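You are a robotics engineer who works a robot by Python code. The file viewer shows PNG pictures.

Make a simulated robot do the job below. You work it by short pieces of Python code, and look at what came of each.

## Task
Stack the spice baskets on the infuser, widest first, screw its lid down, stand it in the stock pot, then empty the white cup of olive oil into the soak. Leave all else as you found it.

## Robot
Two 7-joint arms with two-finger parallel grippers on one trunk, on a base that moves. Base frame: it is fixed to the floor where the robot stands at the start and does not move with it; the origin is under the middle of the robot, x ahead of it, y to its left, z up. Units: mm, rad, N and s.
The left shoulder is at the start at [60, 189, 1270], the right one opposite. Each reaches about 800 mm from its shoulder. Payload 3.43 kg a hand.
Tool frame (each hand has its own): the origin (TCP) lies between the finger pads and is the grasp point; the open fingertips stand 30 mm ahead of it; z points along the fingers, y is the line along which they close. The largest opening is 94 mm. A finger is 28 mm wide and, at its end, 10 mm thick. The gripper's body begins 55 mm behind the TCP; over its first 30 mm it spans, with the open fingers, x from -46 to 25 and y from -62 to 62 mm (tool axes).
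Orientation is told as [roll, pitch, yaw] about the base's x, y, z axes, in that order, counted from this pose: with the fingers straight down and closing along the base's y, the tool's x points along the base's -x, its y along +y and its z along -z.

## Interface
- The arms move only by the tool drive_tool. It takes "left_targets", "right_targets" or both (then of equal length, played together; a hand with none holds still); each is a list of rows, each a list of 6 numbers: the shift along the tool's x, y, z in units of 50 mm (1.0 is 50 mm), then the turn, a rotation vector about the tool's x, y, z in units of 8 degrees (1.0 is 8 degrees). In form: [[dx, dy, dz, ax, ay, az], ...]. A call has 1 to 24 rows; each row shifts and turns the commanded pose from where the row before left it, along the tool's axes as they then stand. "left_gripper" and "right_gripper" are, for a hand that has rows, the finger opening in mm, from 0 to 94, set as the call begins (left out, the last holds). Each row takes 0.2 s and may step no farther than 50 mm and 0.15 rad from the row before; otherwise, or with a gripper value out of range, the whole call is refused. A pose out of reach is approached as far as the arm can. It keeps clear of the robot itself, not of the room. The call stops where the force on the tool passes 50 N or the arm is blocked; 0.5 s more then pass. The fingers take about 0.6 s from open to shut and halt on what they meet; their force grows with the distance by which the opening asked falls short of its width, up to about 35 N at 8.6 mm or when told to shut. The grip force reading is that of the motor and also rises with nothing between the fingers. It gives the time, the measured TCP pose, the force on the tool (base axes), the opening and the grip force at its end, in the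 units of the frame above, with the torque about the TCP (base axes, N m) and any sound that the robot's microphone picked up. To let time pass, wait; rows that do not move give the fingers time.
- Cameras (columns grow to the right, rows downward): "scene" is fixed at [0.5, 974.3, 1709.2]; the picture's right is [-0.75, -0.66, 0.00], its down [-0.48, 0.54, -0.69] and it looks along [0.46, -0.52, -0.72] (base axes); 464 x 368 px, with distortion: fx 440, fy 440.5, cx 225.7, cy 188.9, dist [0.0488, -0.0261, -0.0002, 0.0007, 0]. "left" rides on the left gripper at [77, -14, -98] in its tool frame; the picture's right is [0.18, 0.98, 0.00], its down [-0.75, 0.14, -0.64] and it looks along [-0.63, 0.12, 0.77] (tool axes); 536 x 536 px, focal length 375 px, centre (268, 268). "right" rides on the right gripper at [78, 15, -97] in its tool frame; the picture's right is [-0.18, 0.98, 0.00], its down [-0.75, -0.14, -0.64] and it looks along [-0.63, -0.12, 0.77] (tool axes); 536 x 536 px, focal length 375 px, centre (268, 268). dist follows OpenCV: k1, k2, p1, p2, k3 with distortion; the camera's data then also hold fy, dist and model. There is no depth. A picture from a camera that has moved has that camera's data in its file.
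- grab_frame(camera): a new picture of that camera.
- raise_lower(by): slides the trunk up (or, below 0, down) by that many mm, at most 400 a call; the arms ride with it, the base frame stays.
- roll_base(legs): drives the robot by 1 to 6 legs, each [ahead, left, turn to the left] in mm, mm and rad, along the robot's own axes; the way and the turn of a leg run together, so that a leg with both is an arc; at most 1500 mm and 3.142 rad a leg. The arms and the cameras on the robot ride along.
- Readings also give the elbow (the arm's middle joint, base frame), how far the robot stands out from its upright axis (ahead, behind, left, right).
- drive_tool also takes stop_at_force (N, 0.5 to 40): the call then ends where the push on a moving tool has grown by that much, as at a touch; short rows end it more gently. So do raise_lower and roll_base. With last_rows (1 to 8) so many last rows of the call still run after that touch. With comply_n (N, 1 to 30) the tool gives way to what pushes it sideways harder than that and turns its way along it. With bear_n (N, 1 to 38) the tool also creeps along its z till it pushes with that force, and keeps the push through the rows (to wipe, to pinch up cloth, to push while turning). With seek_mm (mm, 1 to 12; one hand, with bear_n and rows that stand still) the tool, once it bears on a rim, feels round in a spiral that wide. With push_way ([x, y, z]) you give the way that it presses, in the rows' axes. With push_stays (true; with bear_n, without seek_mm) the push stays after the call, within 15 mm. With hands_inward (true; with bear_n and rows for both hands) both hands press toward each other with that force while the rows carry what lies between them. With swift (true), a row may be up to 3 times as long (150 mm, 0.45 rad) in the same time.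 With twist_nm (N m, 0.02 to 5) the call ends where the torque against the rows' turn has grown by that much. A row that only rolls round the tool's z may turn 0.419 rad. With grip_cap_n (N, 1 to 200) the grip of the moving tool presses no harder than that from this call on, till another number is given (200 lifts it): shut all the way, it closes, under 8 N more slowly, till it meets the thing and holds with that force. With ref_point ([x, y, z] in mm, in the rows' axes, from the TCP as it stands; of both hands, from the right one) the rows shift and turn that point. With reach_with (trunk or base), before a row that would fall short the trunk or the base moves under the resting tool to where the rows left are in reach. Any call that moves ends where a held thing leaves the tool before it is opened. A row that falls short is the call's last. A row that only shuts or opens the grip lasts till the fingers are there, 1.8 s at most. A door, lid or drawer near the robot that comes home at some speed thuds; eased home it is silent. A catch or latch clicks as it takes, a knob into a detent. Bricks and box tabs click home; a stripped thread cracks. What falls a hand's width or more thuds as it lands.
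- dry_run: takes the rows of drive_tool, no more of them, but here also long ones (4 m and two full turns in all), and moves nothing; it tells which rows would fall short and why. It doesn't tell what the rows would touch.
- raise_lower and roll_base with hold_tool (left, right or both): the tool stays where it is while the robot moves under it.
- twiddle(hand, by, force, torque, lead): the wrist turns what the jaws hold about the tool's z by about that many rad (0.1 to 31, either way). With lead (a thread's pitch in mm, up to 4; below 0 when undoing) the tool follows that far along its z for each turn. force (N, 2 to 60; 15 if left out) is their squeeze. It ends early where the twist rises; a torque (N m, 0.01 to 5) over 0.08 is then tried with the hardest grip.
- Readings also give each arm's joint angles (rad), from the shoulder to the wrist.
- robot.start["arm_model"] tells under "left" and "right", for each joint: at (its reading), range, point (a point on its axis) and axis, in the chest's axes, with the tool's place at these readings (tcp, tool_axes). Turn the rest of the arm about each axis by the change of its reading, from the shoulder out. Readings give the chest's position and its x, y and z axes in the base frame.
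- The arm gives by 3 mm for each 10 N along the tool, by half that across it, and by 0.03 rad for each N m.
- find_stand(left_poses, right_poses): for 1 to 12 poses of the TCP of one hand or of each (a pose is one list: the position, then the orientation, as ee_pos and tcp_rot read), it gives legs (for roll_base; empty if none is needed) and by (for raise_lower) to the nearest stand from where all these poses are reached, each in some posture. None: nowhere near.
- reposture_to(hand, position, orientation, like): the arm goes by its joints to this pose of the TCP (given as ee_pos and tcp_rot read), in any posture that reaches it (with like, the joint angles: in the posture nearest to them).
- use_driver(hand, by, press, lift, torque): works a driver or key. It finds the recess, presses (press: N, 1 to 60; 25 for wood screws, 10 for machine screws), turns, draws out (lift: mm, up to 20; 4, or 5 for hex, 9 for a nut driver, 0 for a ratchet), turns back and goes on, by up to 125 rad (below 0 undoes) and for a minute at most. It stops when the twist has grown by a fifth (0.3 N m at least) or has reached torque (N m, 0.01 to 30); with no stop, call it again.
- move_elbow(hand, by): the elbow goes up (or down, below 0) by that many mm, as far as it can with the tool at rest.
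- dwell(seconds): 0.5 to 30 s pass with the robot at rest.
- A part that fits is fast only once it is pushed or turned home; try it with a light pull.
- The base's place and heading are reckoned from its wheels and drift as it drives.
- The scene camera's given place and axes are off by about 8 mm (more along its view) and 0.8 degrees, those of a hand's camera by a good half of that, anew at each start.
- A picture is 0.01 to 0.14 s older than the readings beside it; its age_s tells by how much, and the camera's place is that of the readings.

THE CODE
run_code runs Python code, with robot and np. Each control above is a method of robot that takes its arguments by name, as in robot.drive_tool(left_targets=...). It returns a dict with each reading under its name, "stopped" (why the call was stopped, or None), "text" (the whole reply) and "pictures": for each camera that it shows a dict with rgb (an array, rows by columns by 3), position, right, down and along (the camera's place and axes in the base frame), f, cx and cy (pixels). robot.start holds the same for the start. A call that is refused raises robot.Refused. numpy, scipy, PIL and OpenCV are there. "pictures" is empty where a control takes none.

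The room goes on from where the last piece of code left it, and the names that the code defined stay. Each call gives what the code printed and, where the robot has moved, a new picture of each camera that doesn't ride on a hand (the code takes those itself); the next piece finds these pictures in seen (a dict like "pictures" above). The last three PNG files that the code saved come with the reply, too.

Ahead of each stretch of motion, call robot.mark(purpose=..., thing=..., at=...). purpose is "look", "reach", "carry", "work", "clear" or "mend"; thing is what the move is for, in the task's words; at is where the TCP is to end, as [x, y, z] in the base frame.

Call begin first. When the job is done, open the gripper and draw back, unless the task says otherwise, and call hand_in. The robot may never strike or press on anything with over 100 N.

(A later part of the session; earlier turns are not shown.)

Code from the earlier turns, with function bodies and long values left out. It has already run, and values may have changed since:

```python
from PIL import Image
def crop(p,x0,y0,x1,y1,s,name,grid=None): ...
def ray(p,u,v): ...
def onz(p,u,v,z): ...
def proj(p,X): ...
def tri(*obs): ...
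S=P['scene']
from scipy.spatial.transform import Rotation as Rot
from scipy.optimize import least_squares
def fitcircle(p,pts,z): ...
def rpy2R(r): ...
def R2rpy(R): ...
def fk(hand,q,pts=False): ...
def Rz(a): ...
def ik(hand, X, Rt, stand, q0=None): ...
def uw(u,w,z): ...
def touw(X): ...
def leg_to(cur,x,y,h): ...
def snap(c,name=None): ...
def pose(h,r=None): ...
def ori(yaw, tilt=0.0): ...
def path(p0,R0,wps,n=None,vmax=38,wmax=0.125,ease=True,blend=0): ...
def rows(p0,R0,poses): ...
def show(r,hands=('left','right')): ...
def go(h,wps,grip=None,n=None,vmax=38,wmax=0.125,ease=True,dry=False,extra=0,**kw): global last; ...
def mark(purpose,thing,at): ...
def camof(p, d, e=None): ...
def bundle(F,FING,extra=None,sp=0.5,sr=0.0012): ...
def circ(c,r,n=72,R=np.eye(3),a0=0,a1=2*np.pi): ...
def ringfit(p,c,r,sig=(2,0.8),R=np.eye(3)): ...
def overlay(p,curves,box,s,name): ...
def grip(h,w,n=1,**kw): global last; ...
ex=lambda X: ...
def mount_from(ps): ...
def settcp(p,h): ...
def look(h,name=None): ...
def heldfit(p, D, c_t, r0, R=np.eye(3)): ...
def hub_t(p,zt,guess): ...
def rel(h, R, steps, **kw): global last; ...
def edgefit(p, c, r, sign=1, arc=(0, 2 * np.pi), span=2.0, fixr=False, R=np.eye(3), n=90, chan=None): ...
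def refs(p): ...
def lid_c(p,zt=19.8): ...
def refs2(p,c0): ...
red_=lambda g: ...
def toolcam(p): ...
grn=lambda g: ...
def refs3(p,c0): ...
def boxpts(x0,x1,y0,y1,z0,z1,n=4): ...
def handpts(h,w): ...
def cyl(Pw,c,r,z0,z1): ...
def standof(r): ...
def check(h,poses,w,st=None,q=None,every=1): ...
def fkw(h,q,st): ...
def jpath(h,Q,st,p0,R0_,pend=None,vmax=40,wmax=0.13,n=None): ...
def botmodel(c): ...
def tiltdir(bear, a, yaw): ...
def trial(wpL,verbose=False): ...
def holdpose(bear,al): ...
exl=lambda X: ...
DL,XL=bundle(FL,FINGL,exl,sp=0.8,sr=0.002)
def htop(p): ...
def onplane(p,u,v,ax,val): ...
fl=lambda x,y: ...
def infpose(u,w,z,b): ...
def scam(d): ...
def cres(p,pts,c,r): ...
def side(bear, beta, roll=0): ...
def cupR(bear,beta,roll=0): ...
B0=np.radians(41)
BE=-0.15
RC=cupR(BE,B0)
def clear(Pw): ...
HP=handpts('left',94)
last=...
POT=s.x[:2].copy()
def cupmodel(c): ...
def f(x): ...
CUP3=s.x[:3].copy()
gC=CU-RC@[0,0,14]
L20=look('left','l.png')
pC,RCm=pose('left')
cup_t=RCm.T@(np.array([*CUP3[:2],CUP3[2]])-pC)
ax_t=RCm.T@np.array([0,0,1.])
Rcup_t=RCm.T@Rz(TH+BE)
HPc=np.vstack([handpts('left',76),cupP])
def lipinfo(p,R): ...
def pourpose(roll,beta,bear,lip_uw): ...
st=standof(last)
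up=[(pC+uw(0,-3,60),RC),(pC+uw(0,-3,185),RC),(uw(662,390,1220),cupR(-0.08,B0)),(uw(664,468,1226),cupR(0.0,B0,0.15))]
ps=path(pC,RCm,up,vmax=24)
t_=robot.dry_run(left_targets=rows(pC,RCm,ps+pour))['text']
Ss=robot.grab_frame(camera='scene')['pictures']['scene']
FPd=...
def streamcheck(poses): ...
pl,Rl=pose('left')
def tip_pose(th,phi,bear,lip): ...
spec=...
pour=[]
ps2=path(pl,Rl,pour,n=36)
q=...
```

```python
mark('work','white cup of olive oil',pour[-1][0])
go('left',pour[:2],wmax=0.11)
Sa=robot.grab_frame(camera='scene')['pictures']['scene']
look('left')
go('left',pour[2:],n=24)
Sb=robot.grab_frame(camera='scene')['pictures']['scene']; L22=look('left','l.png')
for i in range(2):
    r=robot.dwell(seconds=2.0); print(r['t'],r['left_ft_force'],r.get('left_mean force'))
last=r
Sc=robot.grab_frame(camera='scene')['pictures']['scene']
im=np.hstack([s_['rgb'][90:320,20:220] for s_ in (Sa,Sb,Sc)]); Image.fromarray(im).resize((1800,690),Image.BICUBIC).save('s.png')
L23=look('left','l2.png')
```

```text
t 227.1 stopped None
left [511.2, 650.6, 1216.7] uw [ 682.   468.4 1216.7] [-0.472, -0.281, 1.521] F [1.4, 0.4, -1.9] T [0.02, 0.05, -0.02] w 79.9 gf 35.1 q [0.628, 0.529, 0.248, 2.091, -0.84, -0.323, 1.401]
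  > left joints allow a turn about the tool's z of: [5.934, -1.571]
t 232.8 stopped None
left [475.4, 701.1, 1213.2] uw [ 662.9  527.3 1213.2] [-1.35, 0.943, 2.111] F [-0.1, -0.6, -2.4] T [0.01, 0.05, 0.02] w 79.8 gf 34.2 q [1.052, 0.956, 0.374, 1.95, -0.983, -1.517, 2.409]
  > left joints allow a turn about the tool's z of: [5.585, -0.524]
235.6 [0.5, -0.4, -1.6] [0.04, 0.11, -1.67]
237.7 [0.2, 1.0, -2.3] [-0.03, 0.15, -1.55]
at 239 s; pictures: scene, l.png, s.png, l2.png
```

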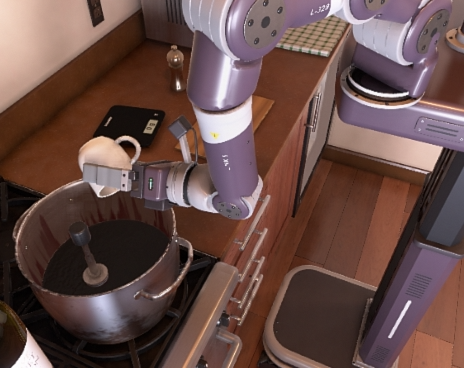

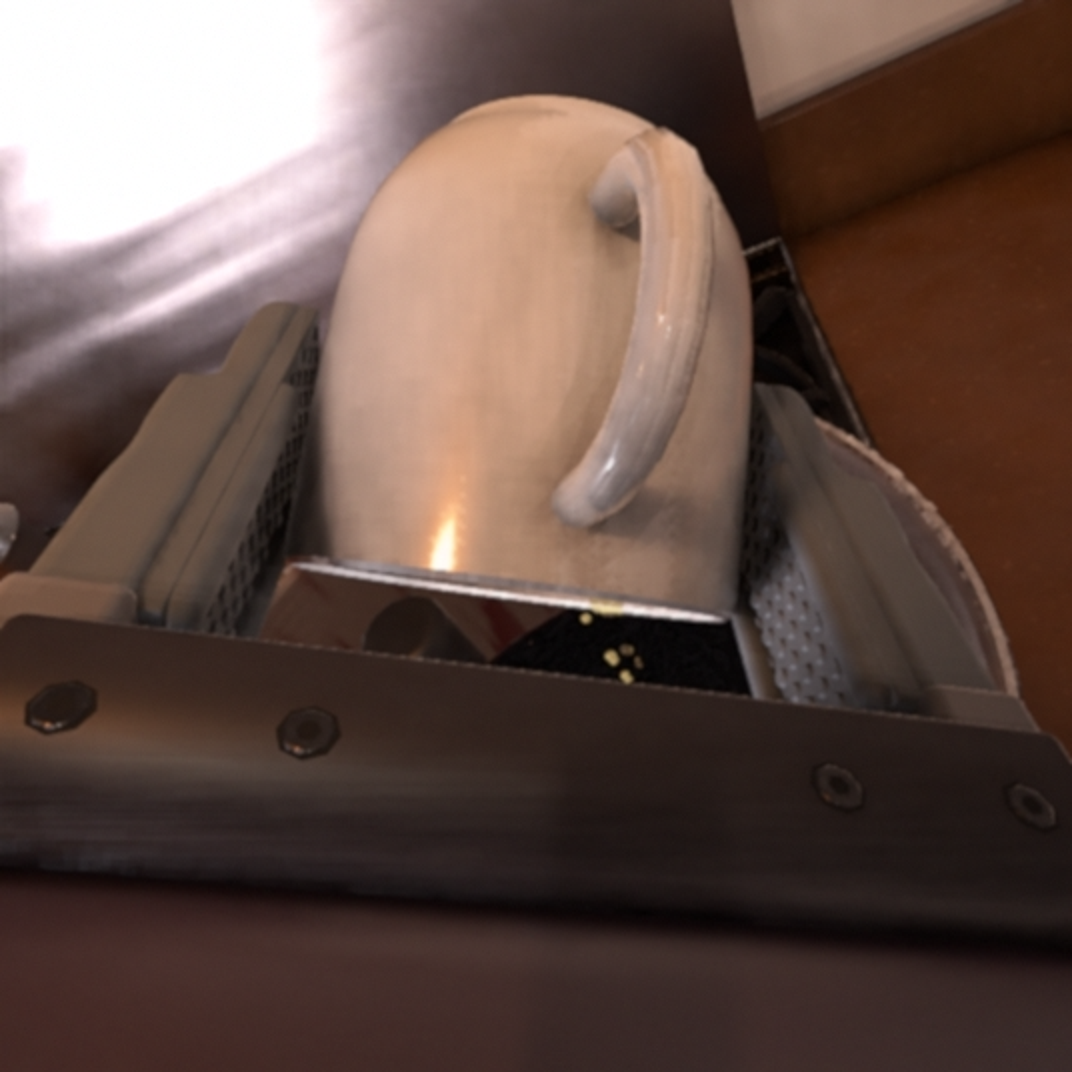

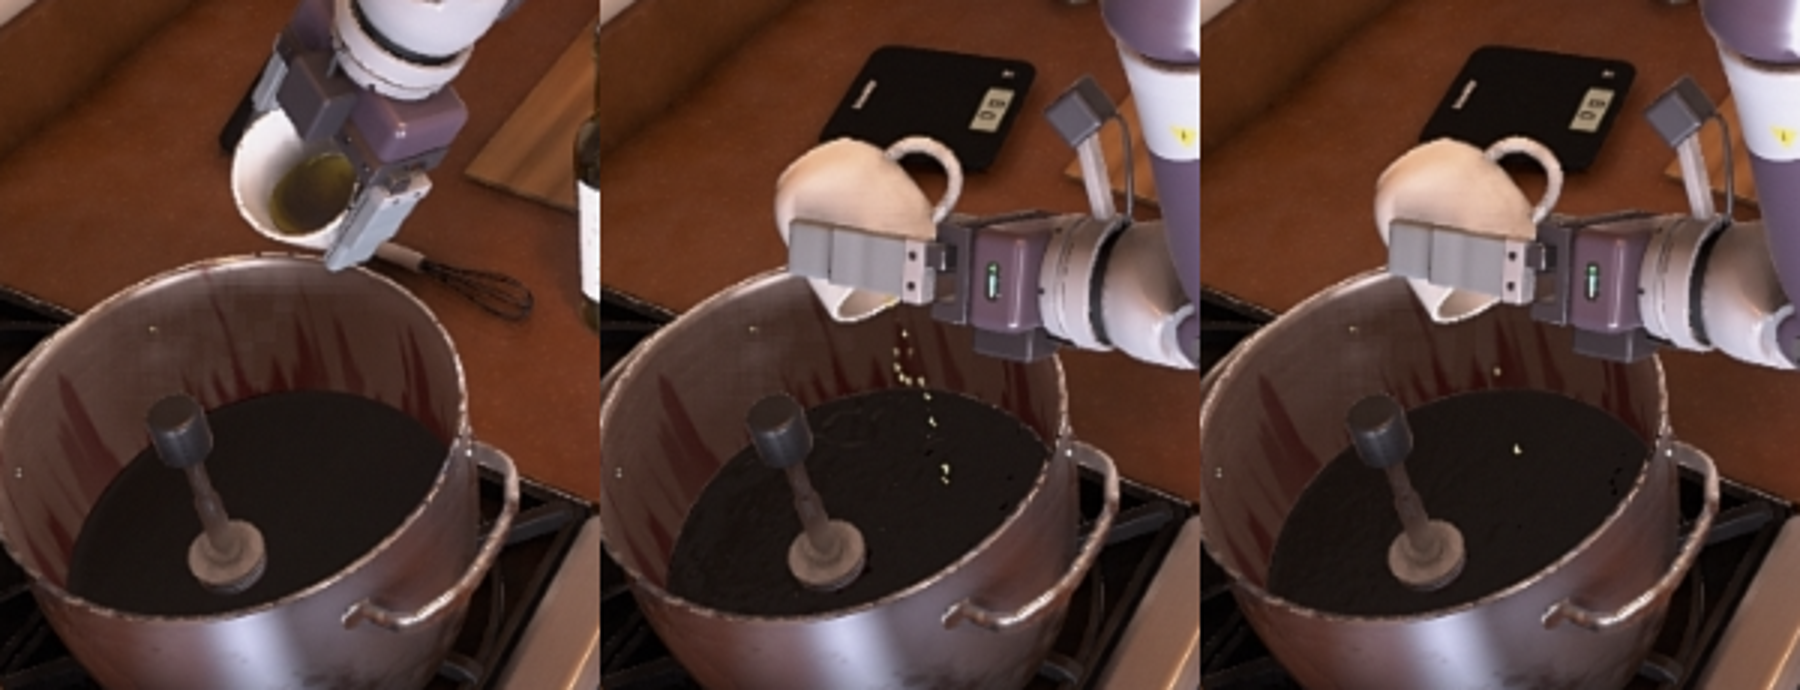

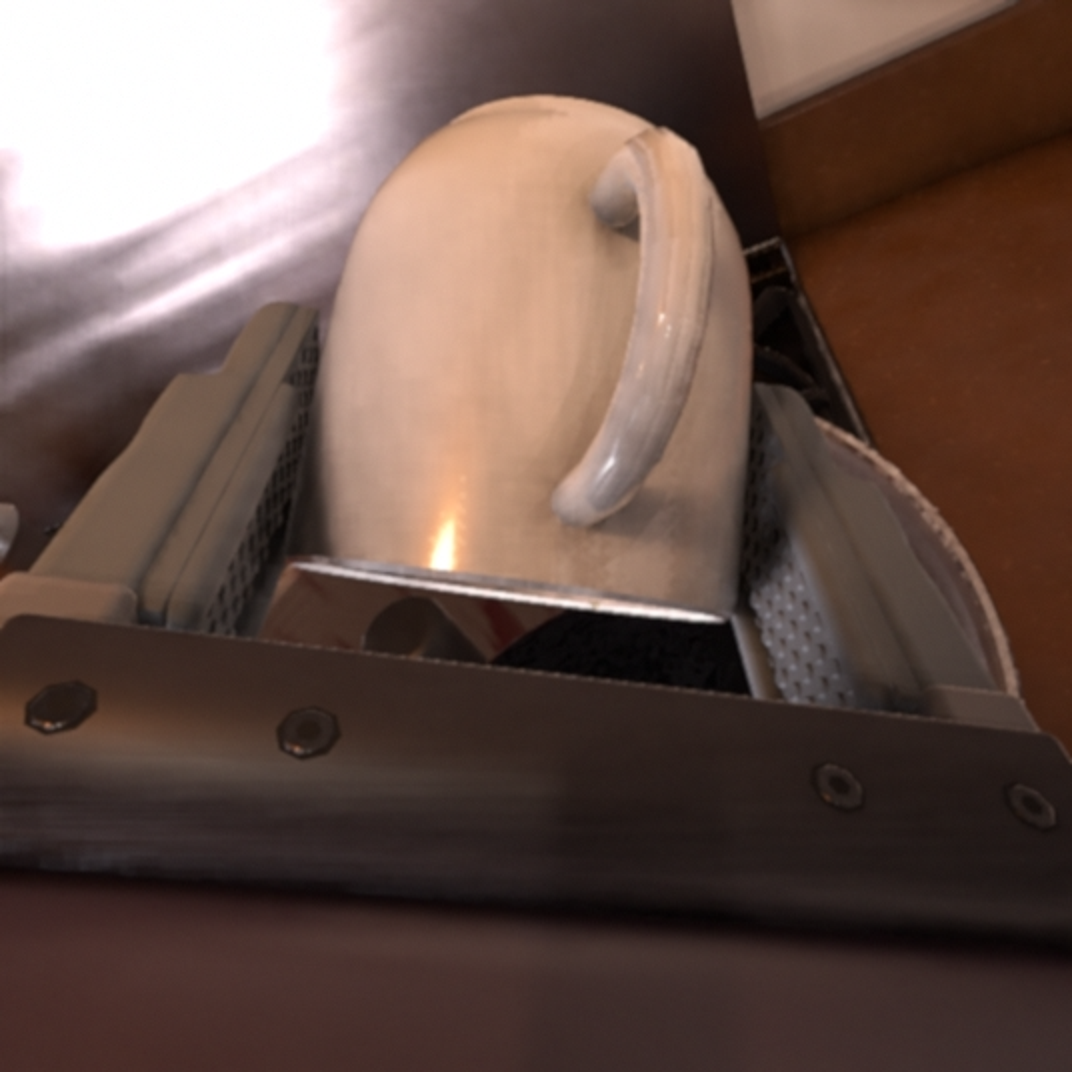

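```python
ims=[]
for i in range(3):
    last=robot.dwell(seconds=1.5); print(last['t'],last.get('left_mean force'))
    ims.append(robot.grab_frame(camera='scene')['pictures']['scene']['rgb'][130:300,50:190])
Image.fromarray(np.hstack(ims)).resize((1680,680),Image.BICUBIC).save('s.png')
L24=look('left')
def toolcamL(p):
    C=camof(p,DL); q=dict(C); R=C['R']; q['position']=R.T@(C['position']-C['tcp'])
    for k_ in ('right','down','along'): q[k_]=R.T@C[k_]
    return q
im=np.hstack([L20['rgb'][20:340,130:400],L24['rgb'][20:340,130:400]]); Image.fromarray(im).resize((1620,960),Image.BICUBIC).save('l.png')
```

```text
243.1 [0.04, 0.08, -1.67]
244.9 [0.05, 0.15, -1.53]
246.6 [-0.17, -0.02, -1.52]
at 247 s; pictures: scene, s.png, l.png
```

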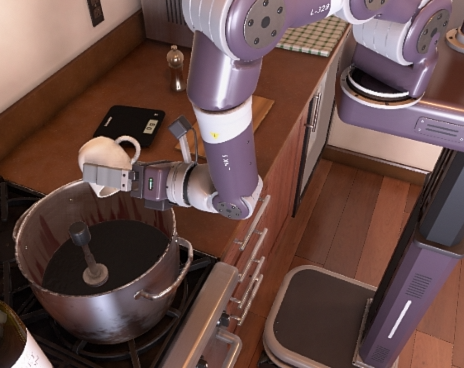

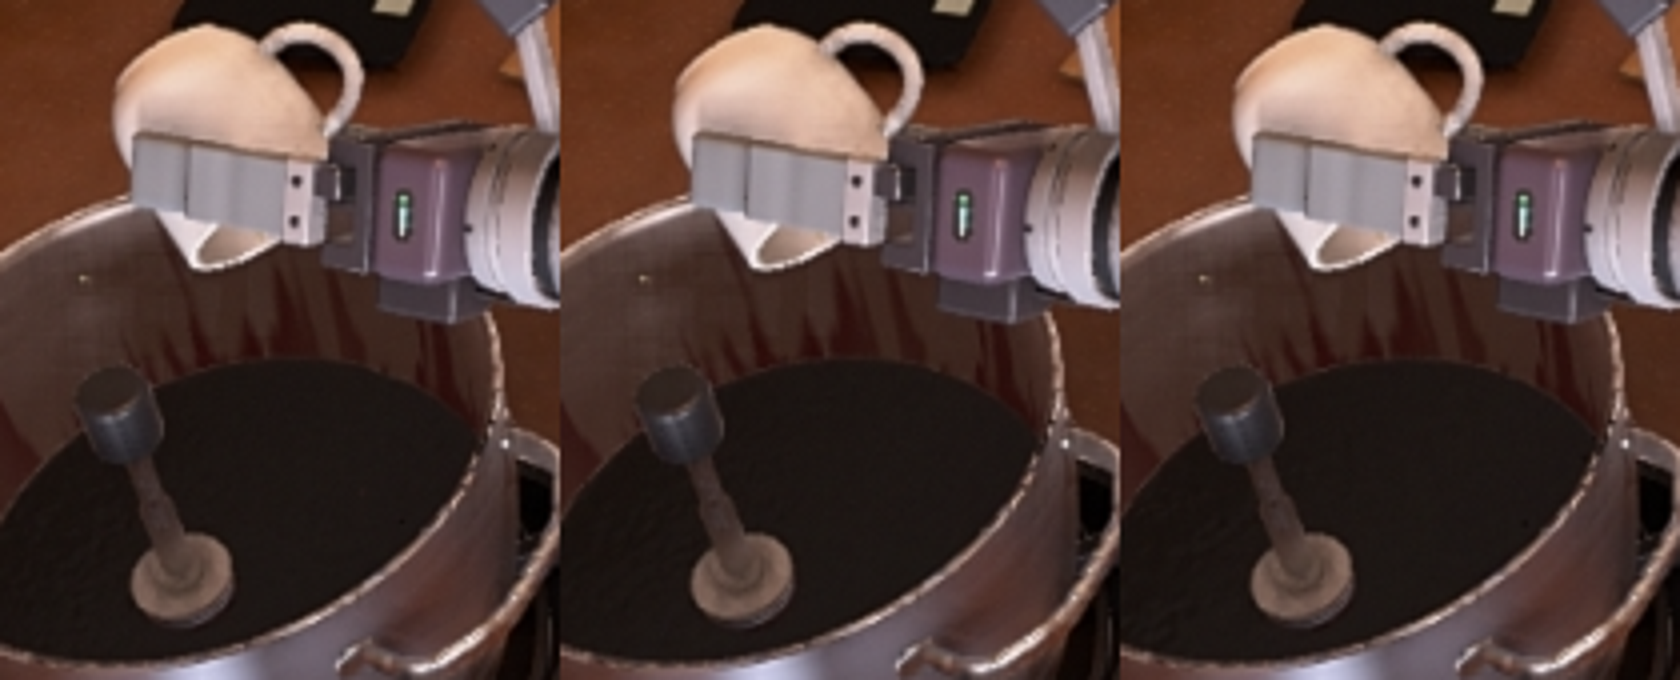

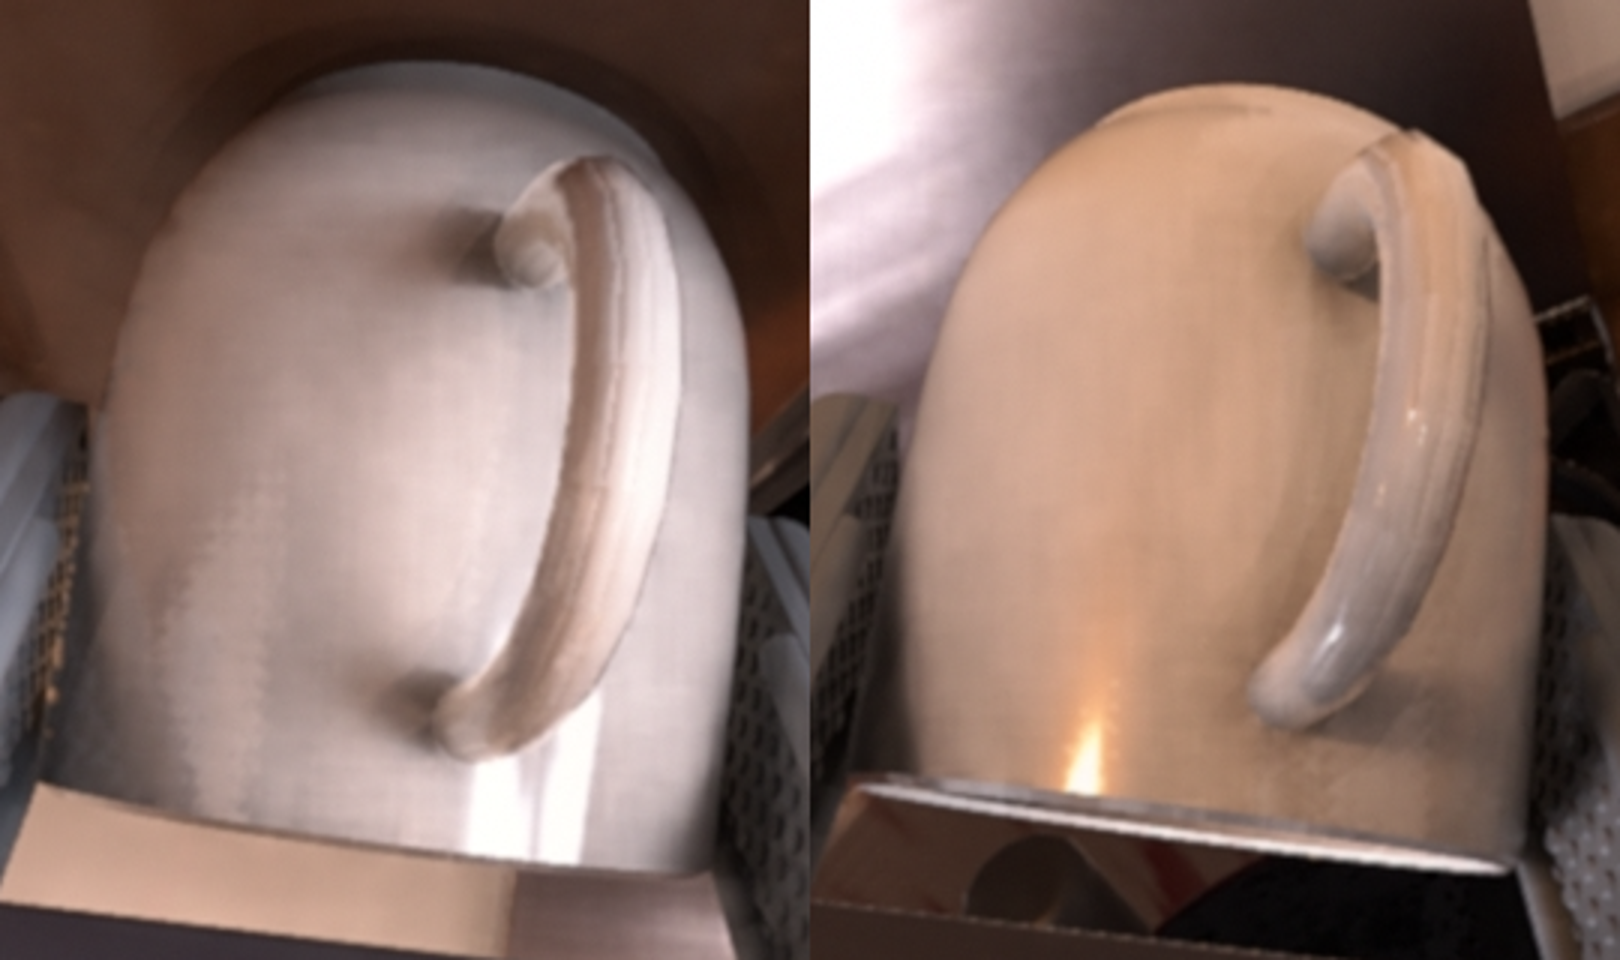

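```python
look('left'); mark('carry','white cup',gC)
go('left',pour[-2:0:-1],wmax=0.135)
Sd=robot.grab_frame(camera='scene')['pictures']['scene']; crop(Sd,70,100,190,220,8,'s.png')
L25=look('left')
im=np.hstack([L20['rgb'][20:340,130:400],L25['rgb'][20:340,130:400]]); Image.fromarray(im).resize((1620,960),Image.BICUBIC).save('l.png')
```

```text
t 253.9 stopped None
left [513.5, 649.3, 1214.6] uw [ 683.8  466.5 1214.6] [-0.467, -0.274, 1.524] F [0.0, -0.3, -2.7] T [0.0, 0.02, 0.0] w 79.8 gf 34.8 q [0.625, 0.524, 0.265, 2.075, -0.862, -0.316, 1.431]
  > left joints allow a turn about the tool's z of: [5.934, -1.571]
at 254 s; pictures: scene, s.png, l.png
```

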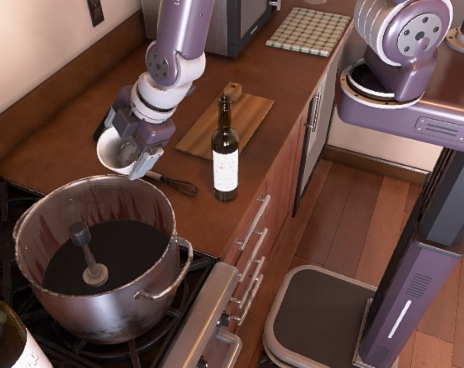

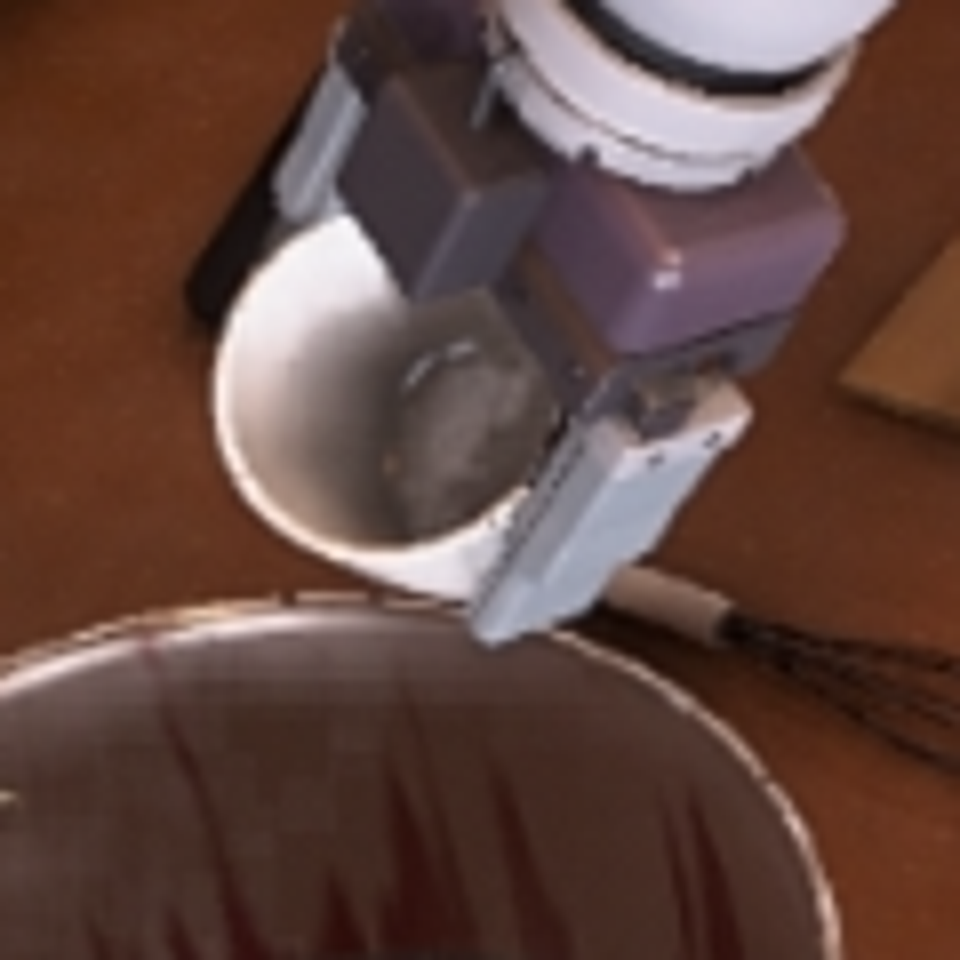

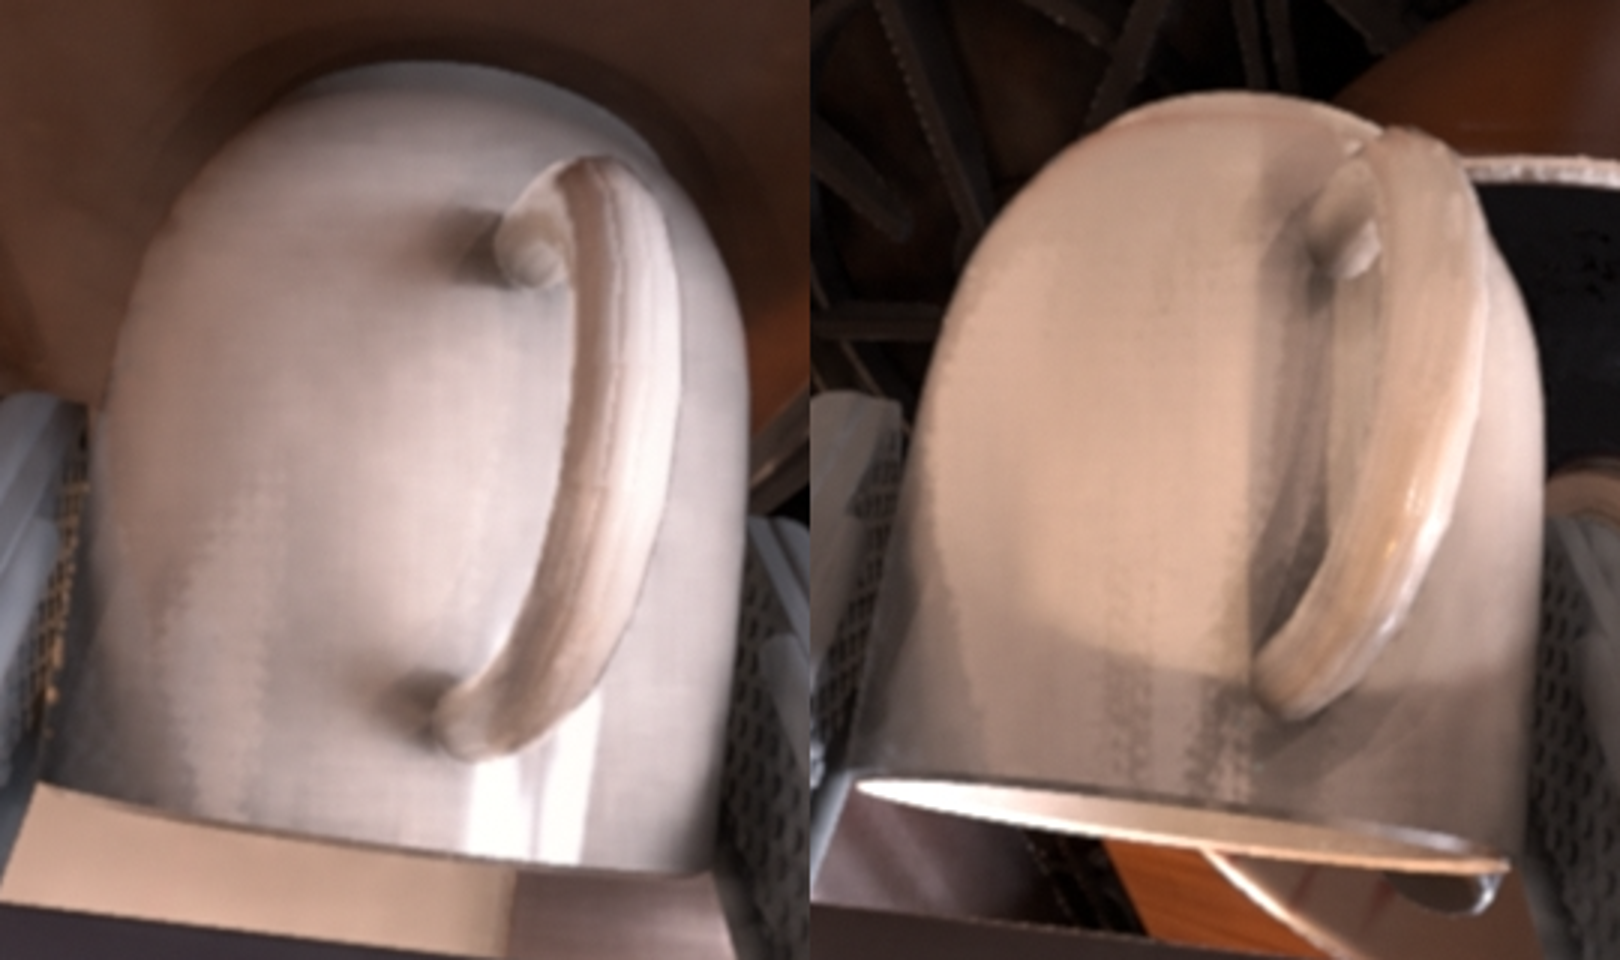

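```python
def pivot(p,pts_near):
    T=toolcamL(p)
    def f(x):
        Rp=Rot.from_euler('y',x[0]).as_matrix(); c=cup_t+Rcup_t@[x[1],0,x[2]]
        uv=proj(T,c+circ([0,0,0],39.5,1500,a0=np.pi*0.6,a1=np.pi*1.4)@(Rp@Rcup_t).T)
        return np.r_[[np.linalg.norm(uv-[u,v],axis=1).min() for u,v in pts_near],x[1]*3,x[2]*3]
    return least_squares(f,[0.05,0,0],diff_step=1e-3,x_scale=[.05,1,1]).x
RCd=cupR(BE,B0+0.1)
wp=[(uw(664,462,1226),cupR(0.0,B0+0.1,0.15)),(uw(663,388,1220),cupR(-0.08,B0+0.1)),(pC+uw(0,-3,185),RCd),(pC+uw(0,-2,45),RCd)]
pl,Rl=pose('left'); ps=path(pl,Rl,wp,vmax=30)
print({k:int(min(clear(p+HPc@R.T)[k] for p,R in ps)) for k in ('pot','inf','bottle','big')})
t_=robot.dry_run(left_targets=rows(pl,Rl,ps))['text']; print(t_); assert t_.startswith('every')
go('left',wp,vmax=30,extra=1)
L26=look('left','l.png'); crop(L26,130,230,400,330,6,'l2.png',10); crop(L20,130,230,400,330,6,'l3.png',10)
```

```text
{'pot': 23, 'inf': 93, 'bottle': 25, 'big': 247}
every row is in reach
t 261.6 stopped None
left [523.2, 543.4, 1022.9] uw [ 661.5  362.5 1022.9] [-0.011, -0.751, 0.162] F [0.9, 0.8, -1.2] T [0.01, 0.01, -0.03] w 79.8 gf 34.9 q [0.531, 0.935, 0.869, 1.587, -0.553, -0.958, -0.183]
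  > left joints allow a turn about the tool's z of: [2.967, -3.142]
at 262 s; pictures: scene, l.png, l2.png, l3.png
```

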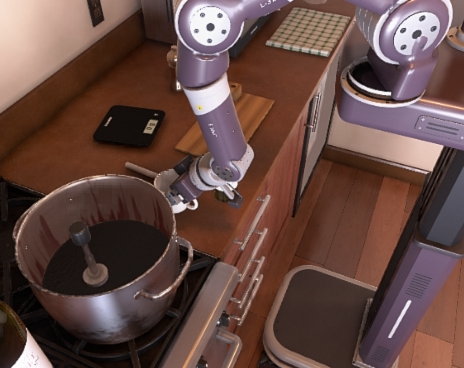

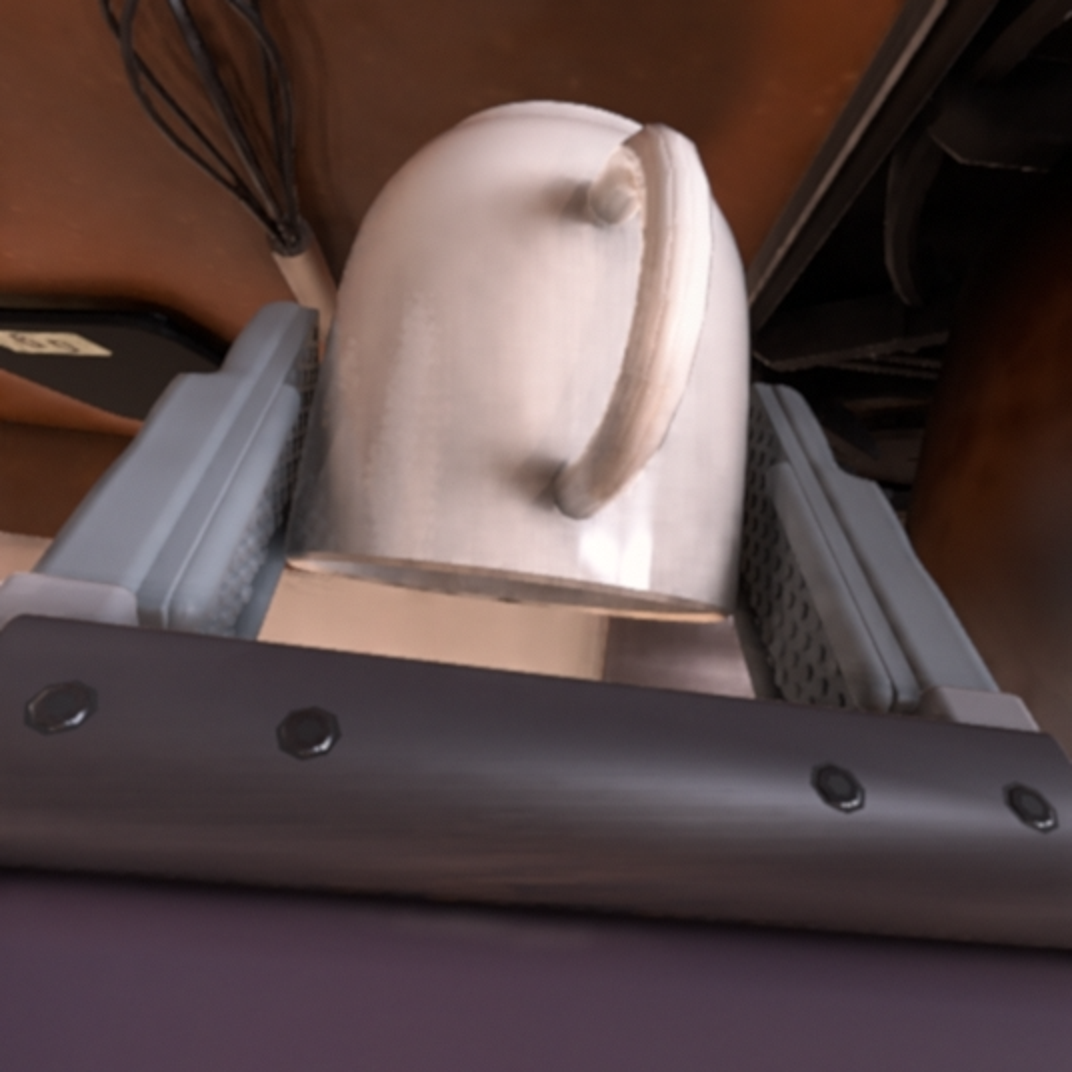

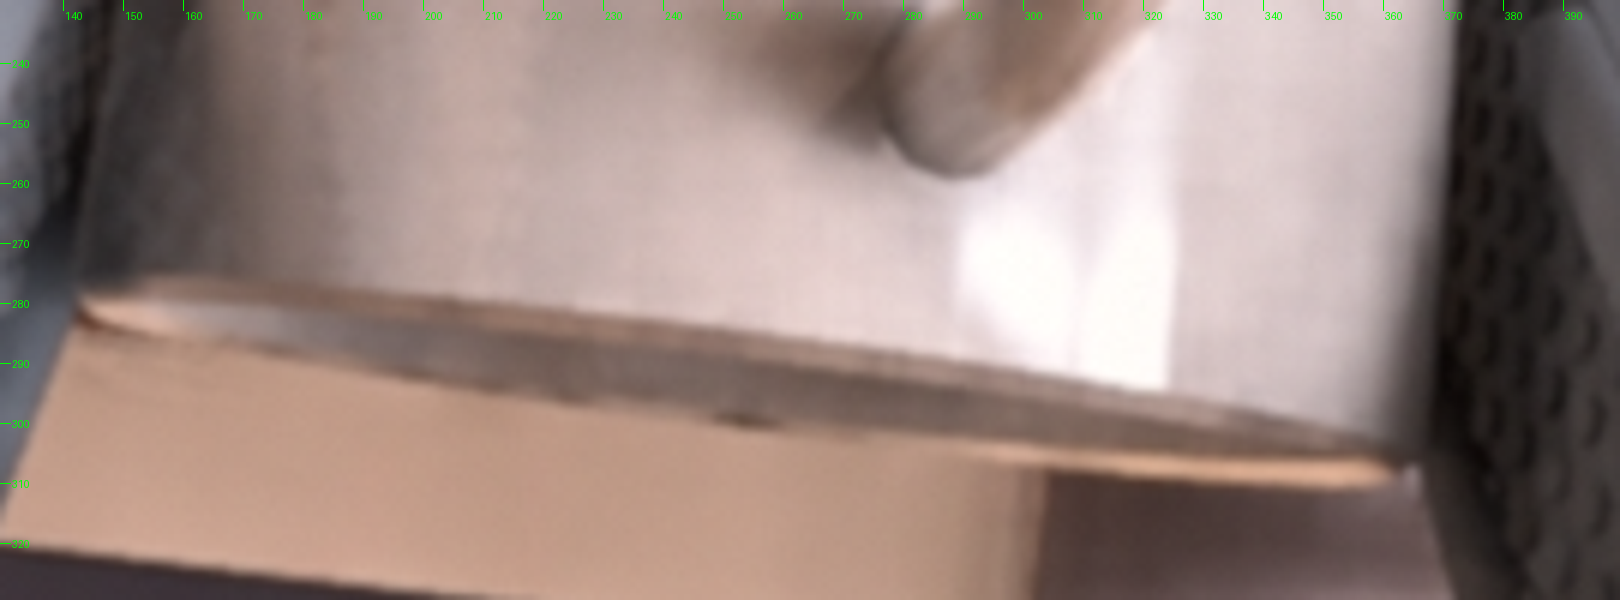

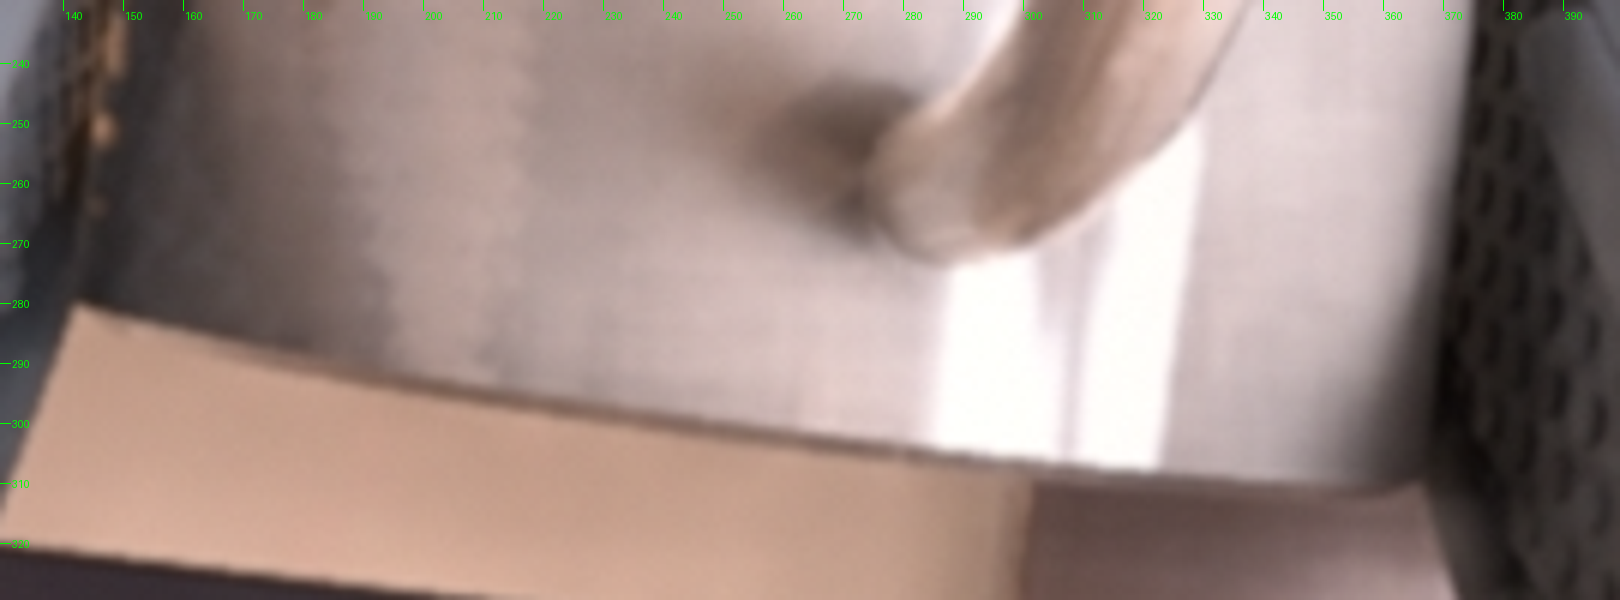

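```python
pD=CUP3-RCd@cup_t; print(touw(pD))
go('left',[(pD+[0,0,9],RCd)],vmax=16)
rel('left',RCd,[[0,0,-2]]*8,stop_at_force=3)
L27=look('left','l.png'); print(touw(L27['tcp']+L27['R']@cup_t))
```

```text
[661.3863791  364.07693122 976.64761279]
t 265.7 stopped None
left [522.7, 545.7, 986.5] uw [661.7 364.9 986.5] [0.008, -0.753, 0.151] F [0.5, -0.3, -1.5] T [-0.01, 0.02, -0.07] w 79.8 gf 34.8 q [0.532, 1.052, 0.866, 1.484, -0.541, -0.969, -0.202]
  > left joints allow a turn about the tool's z of: [2.967, -3.142]
t 267.6 stopped stopped in row 6 (left hand): the force on the tool changed by as much as was asked; the commanded pose now lies on the row's line, as far along as the tool got
left [523.9, 546.3, 978.6] uw [663.  365.1 978.6] [0.005, -0.752, 0.151] F [-0.5, -0.7, 0.2] T [-0.08, 0.01, 0.02] w 79.8 gf 34.2 q [0.531, 1.087, 0.857, 1.45, -0.545, -0.962, -0.195]
  > left joints allow a turn about the tool's z of: [2.967, -3.142]
  > stopped in row 6 (left hand): the force on the tool changed by as much as was asked; the commanded pose now lies on the row's line, as far along as the tool got
[675.33262244 364.37498256 990.98996761]
at 268 s; pictures: scene, l.png
```

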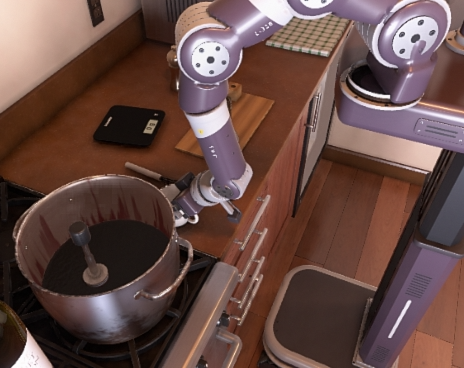

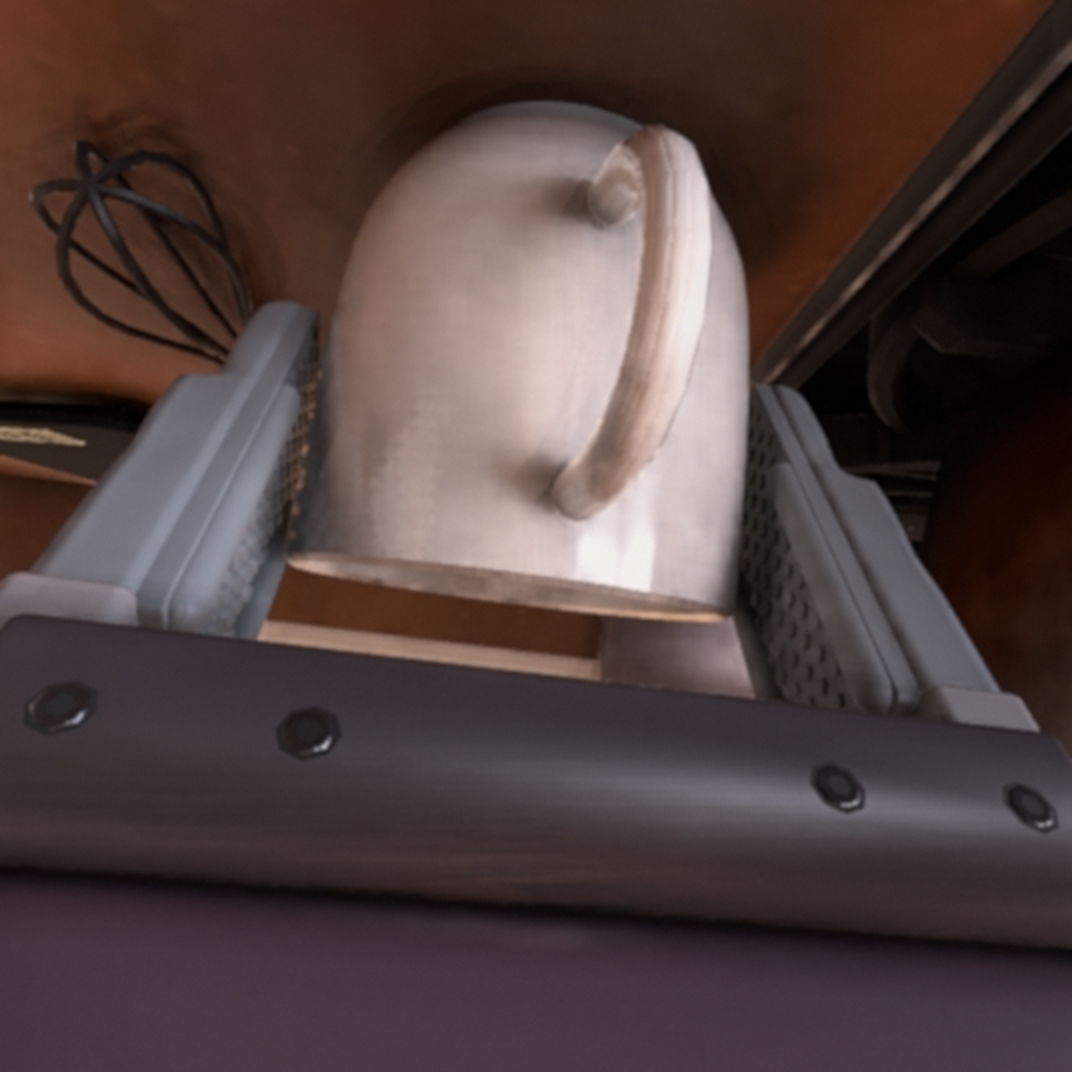

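```python
pl,Rl=pose('left')
wp=[(pl-Rl@[0,0,45]+[0,0,6],RCd),(uw(592,377,1075),RCd),(uw(575,385,1190),cupR(-0.05,B0+0.15)),(uw(560,390,1250),cupR(0.0,B0+0.2))]
ps=path(pl,Rl,wp,vmax=30); print({k:int(min(clear(p+HP@R.T)[k] for p,R in ps)) for k in ('pot','poth','bottle','ctr')})
t_=robot.dry_run(left_targets=rows(pl,Rl,ps))['text']; print(t_); assert t_.startswith('every')
mark('clear','white cup',wp[-1][0])
grip('left',94)
go('left',wp,vmax=30)
L28=look('left','l.png')
Se=robot.grab_frame(camera='scene')['pictures']['scene']
Image.fromarray(np.hstack([S['rgb'][30:368,0:300],Se['rgb'][30:368,0:300]])).resize((1800,1014),Image.BICUBIC).save('s.png')
```

```text
{'pot': 18, 'poth': 66, 'bottle': 26, 'ctr': 46}
every row is in reach
t 271.4 stopped None
left [522.9, 546.4, 978.3] uw [662.1 365.5 978.3] [0.011, -0.76, 0.15] F [0.2, 0.1, 1.0] T [-0.03, 0.02, -0.04] w 93.7 gf 0.1 q [0.534, 1.089, 0.862, 1.449, -0.541, -0.972, -0.204]
  > left joints allow a turn about the tool's z of: [2.967, -3.142]
t 274.3 stopped None
left [420.5, 539.5, 1251.7] uw [ 562.3  389.5 1251.7] [0.001, -0.65, 0.301] F [0.2, -0.2, -0.6] T [0.0, -0.01, -0.02] w 93.7 gf 0.0 q [0.798, -0.007, 0.614, 2.449, -0.881, -0.592, 0.105]
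  > left joints allow a turn about the tool's z of: [3.316, -2.967]
at 275 s; pictures: scene, l.png, s.png
```

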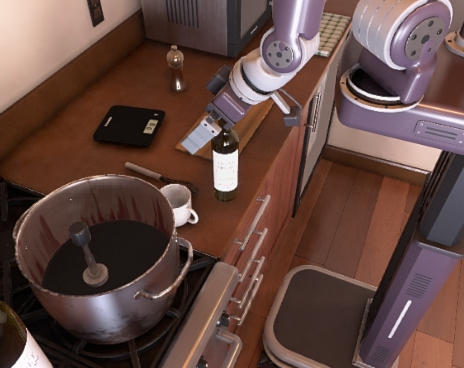

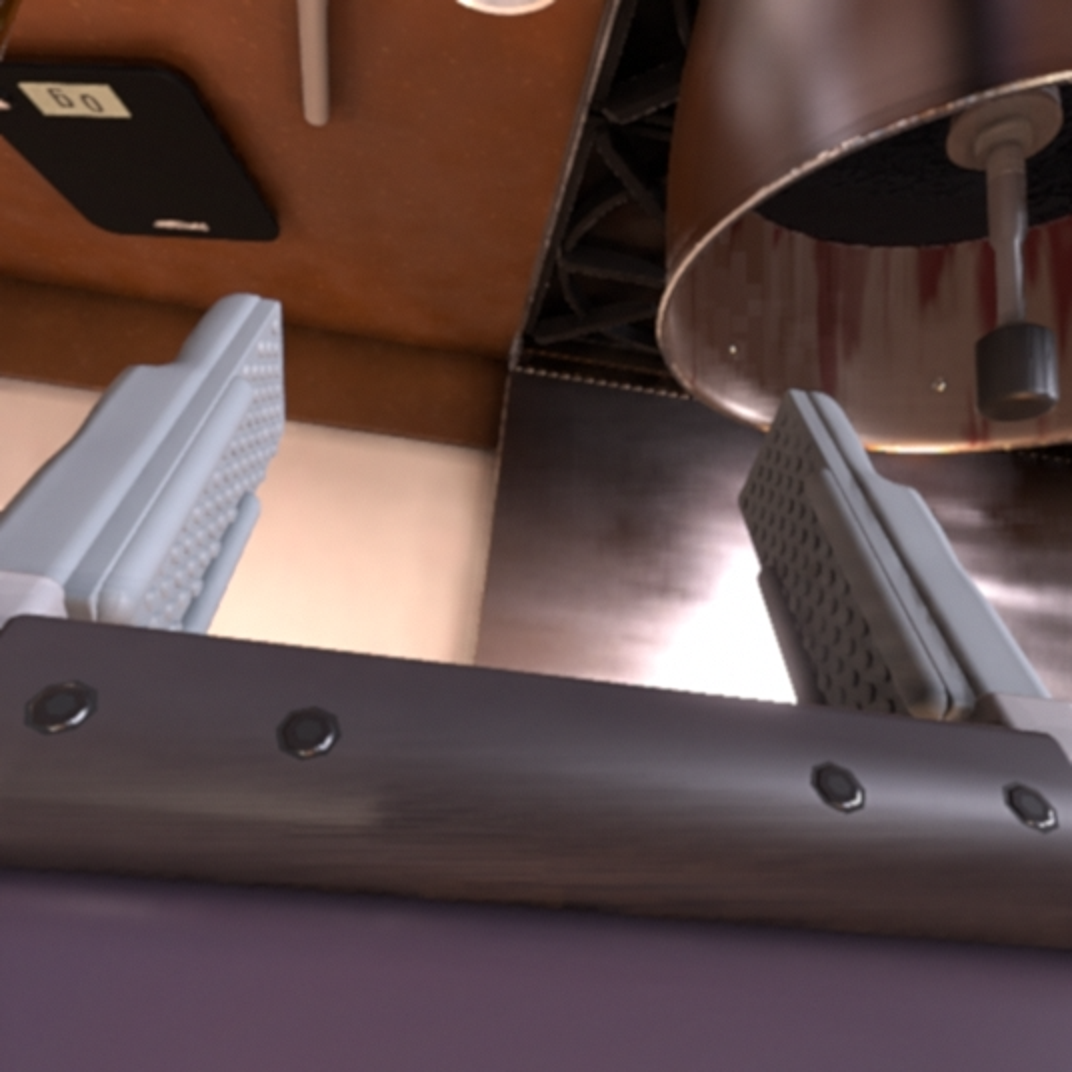

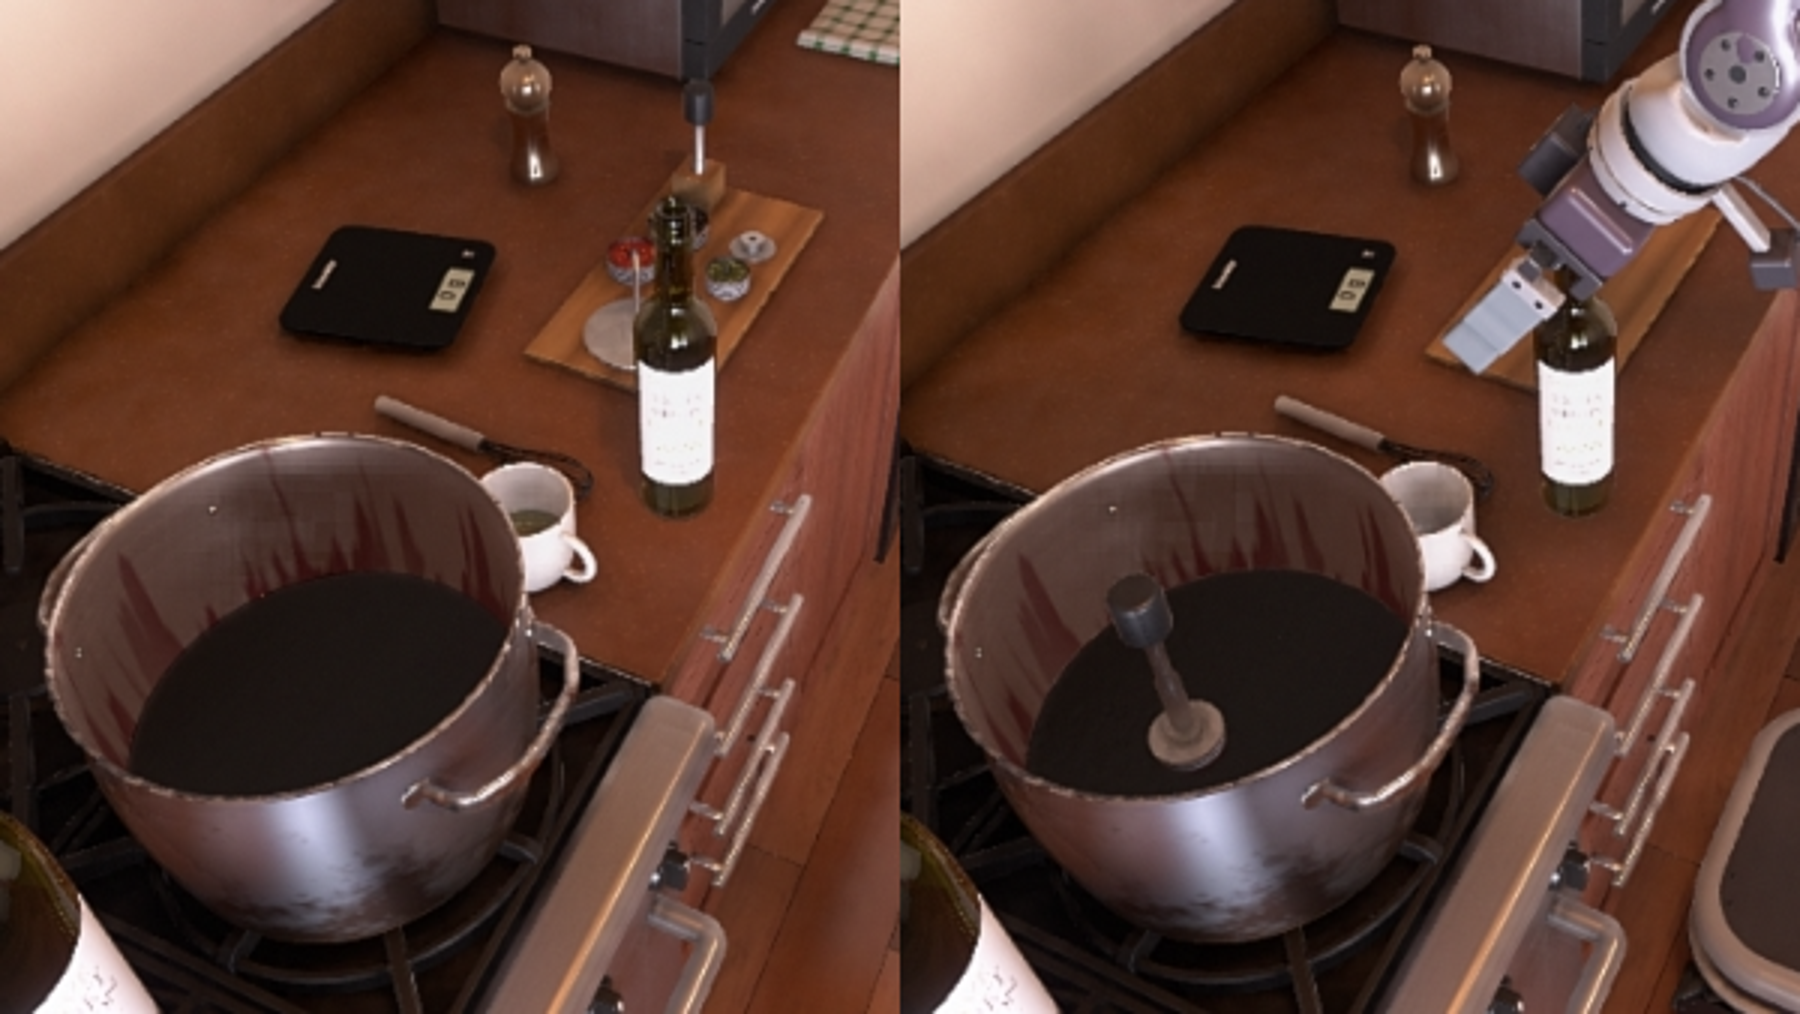

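Request:
hand_in()

```text
Handed in.
```

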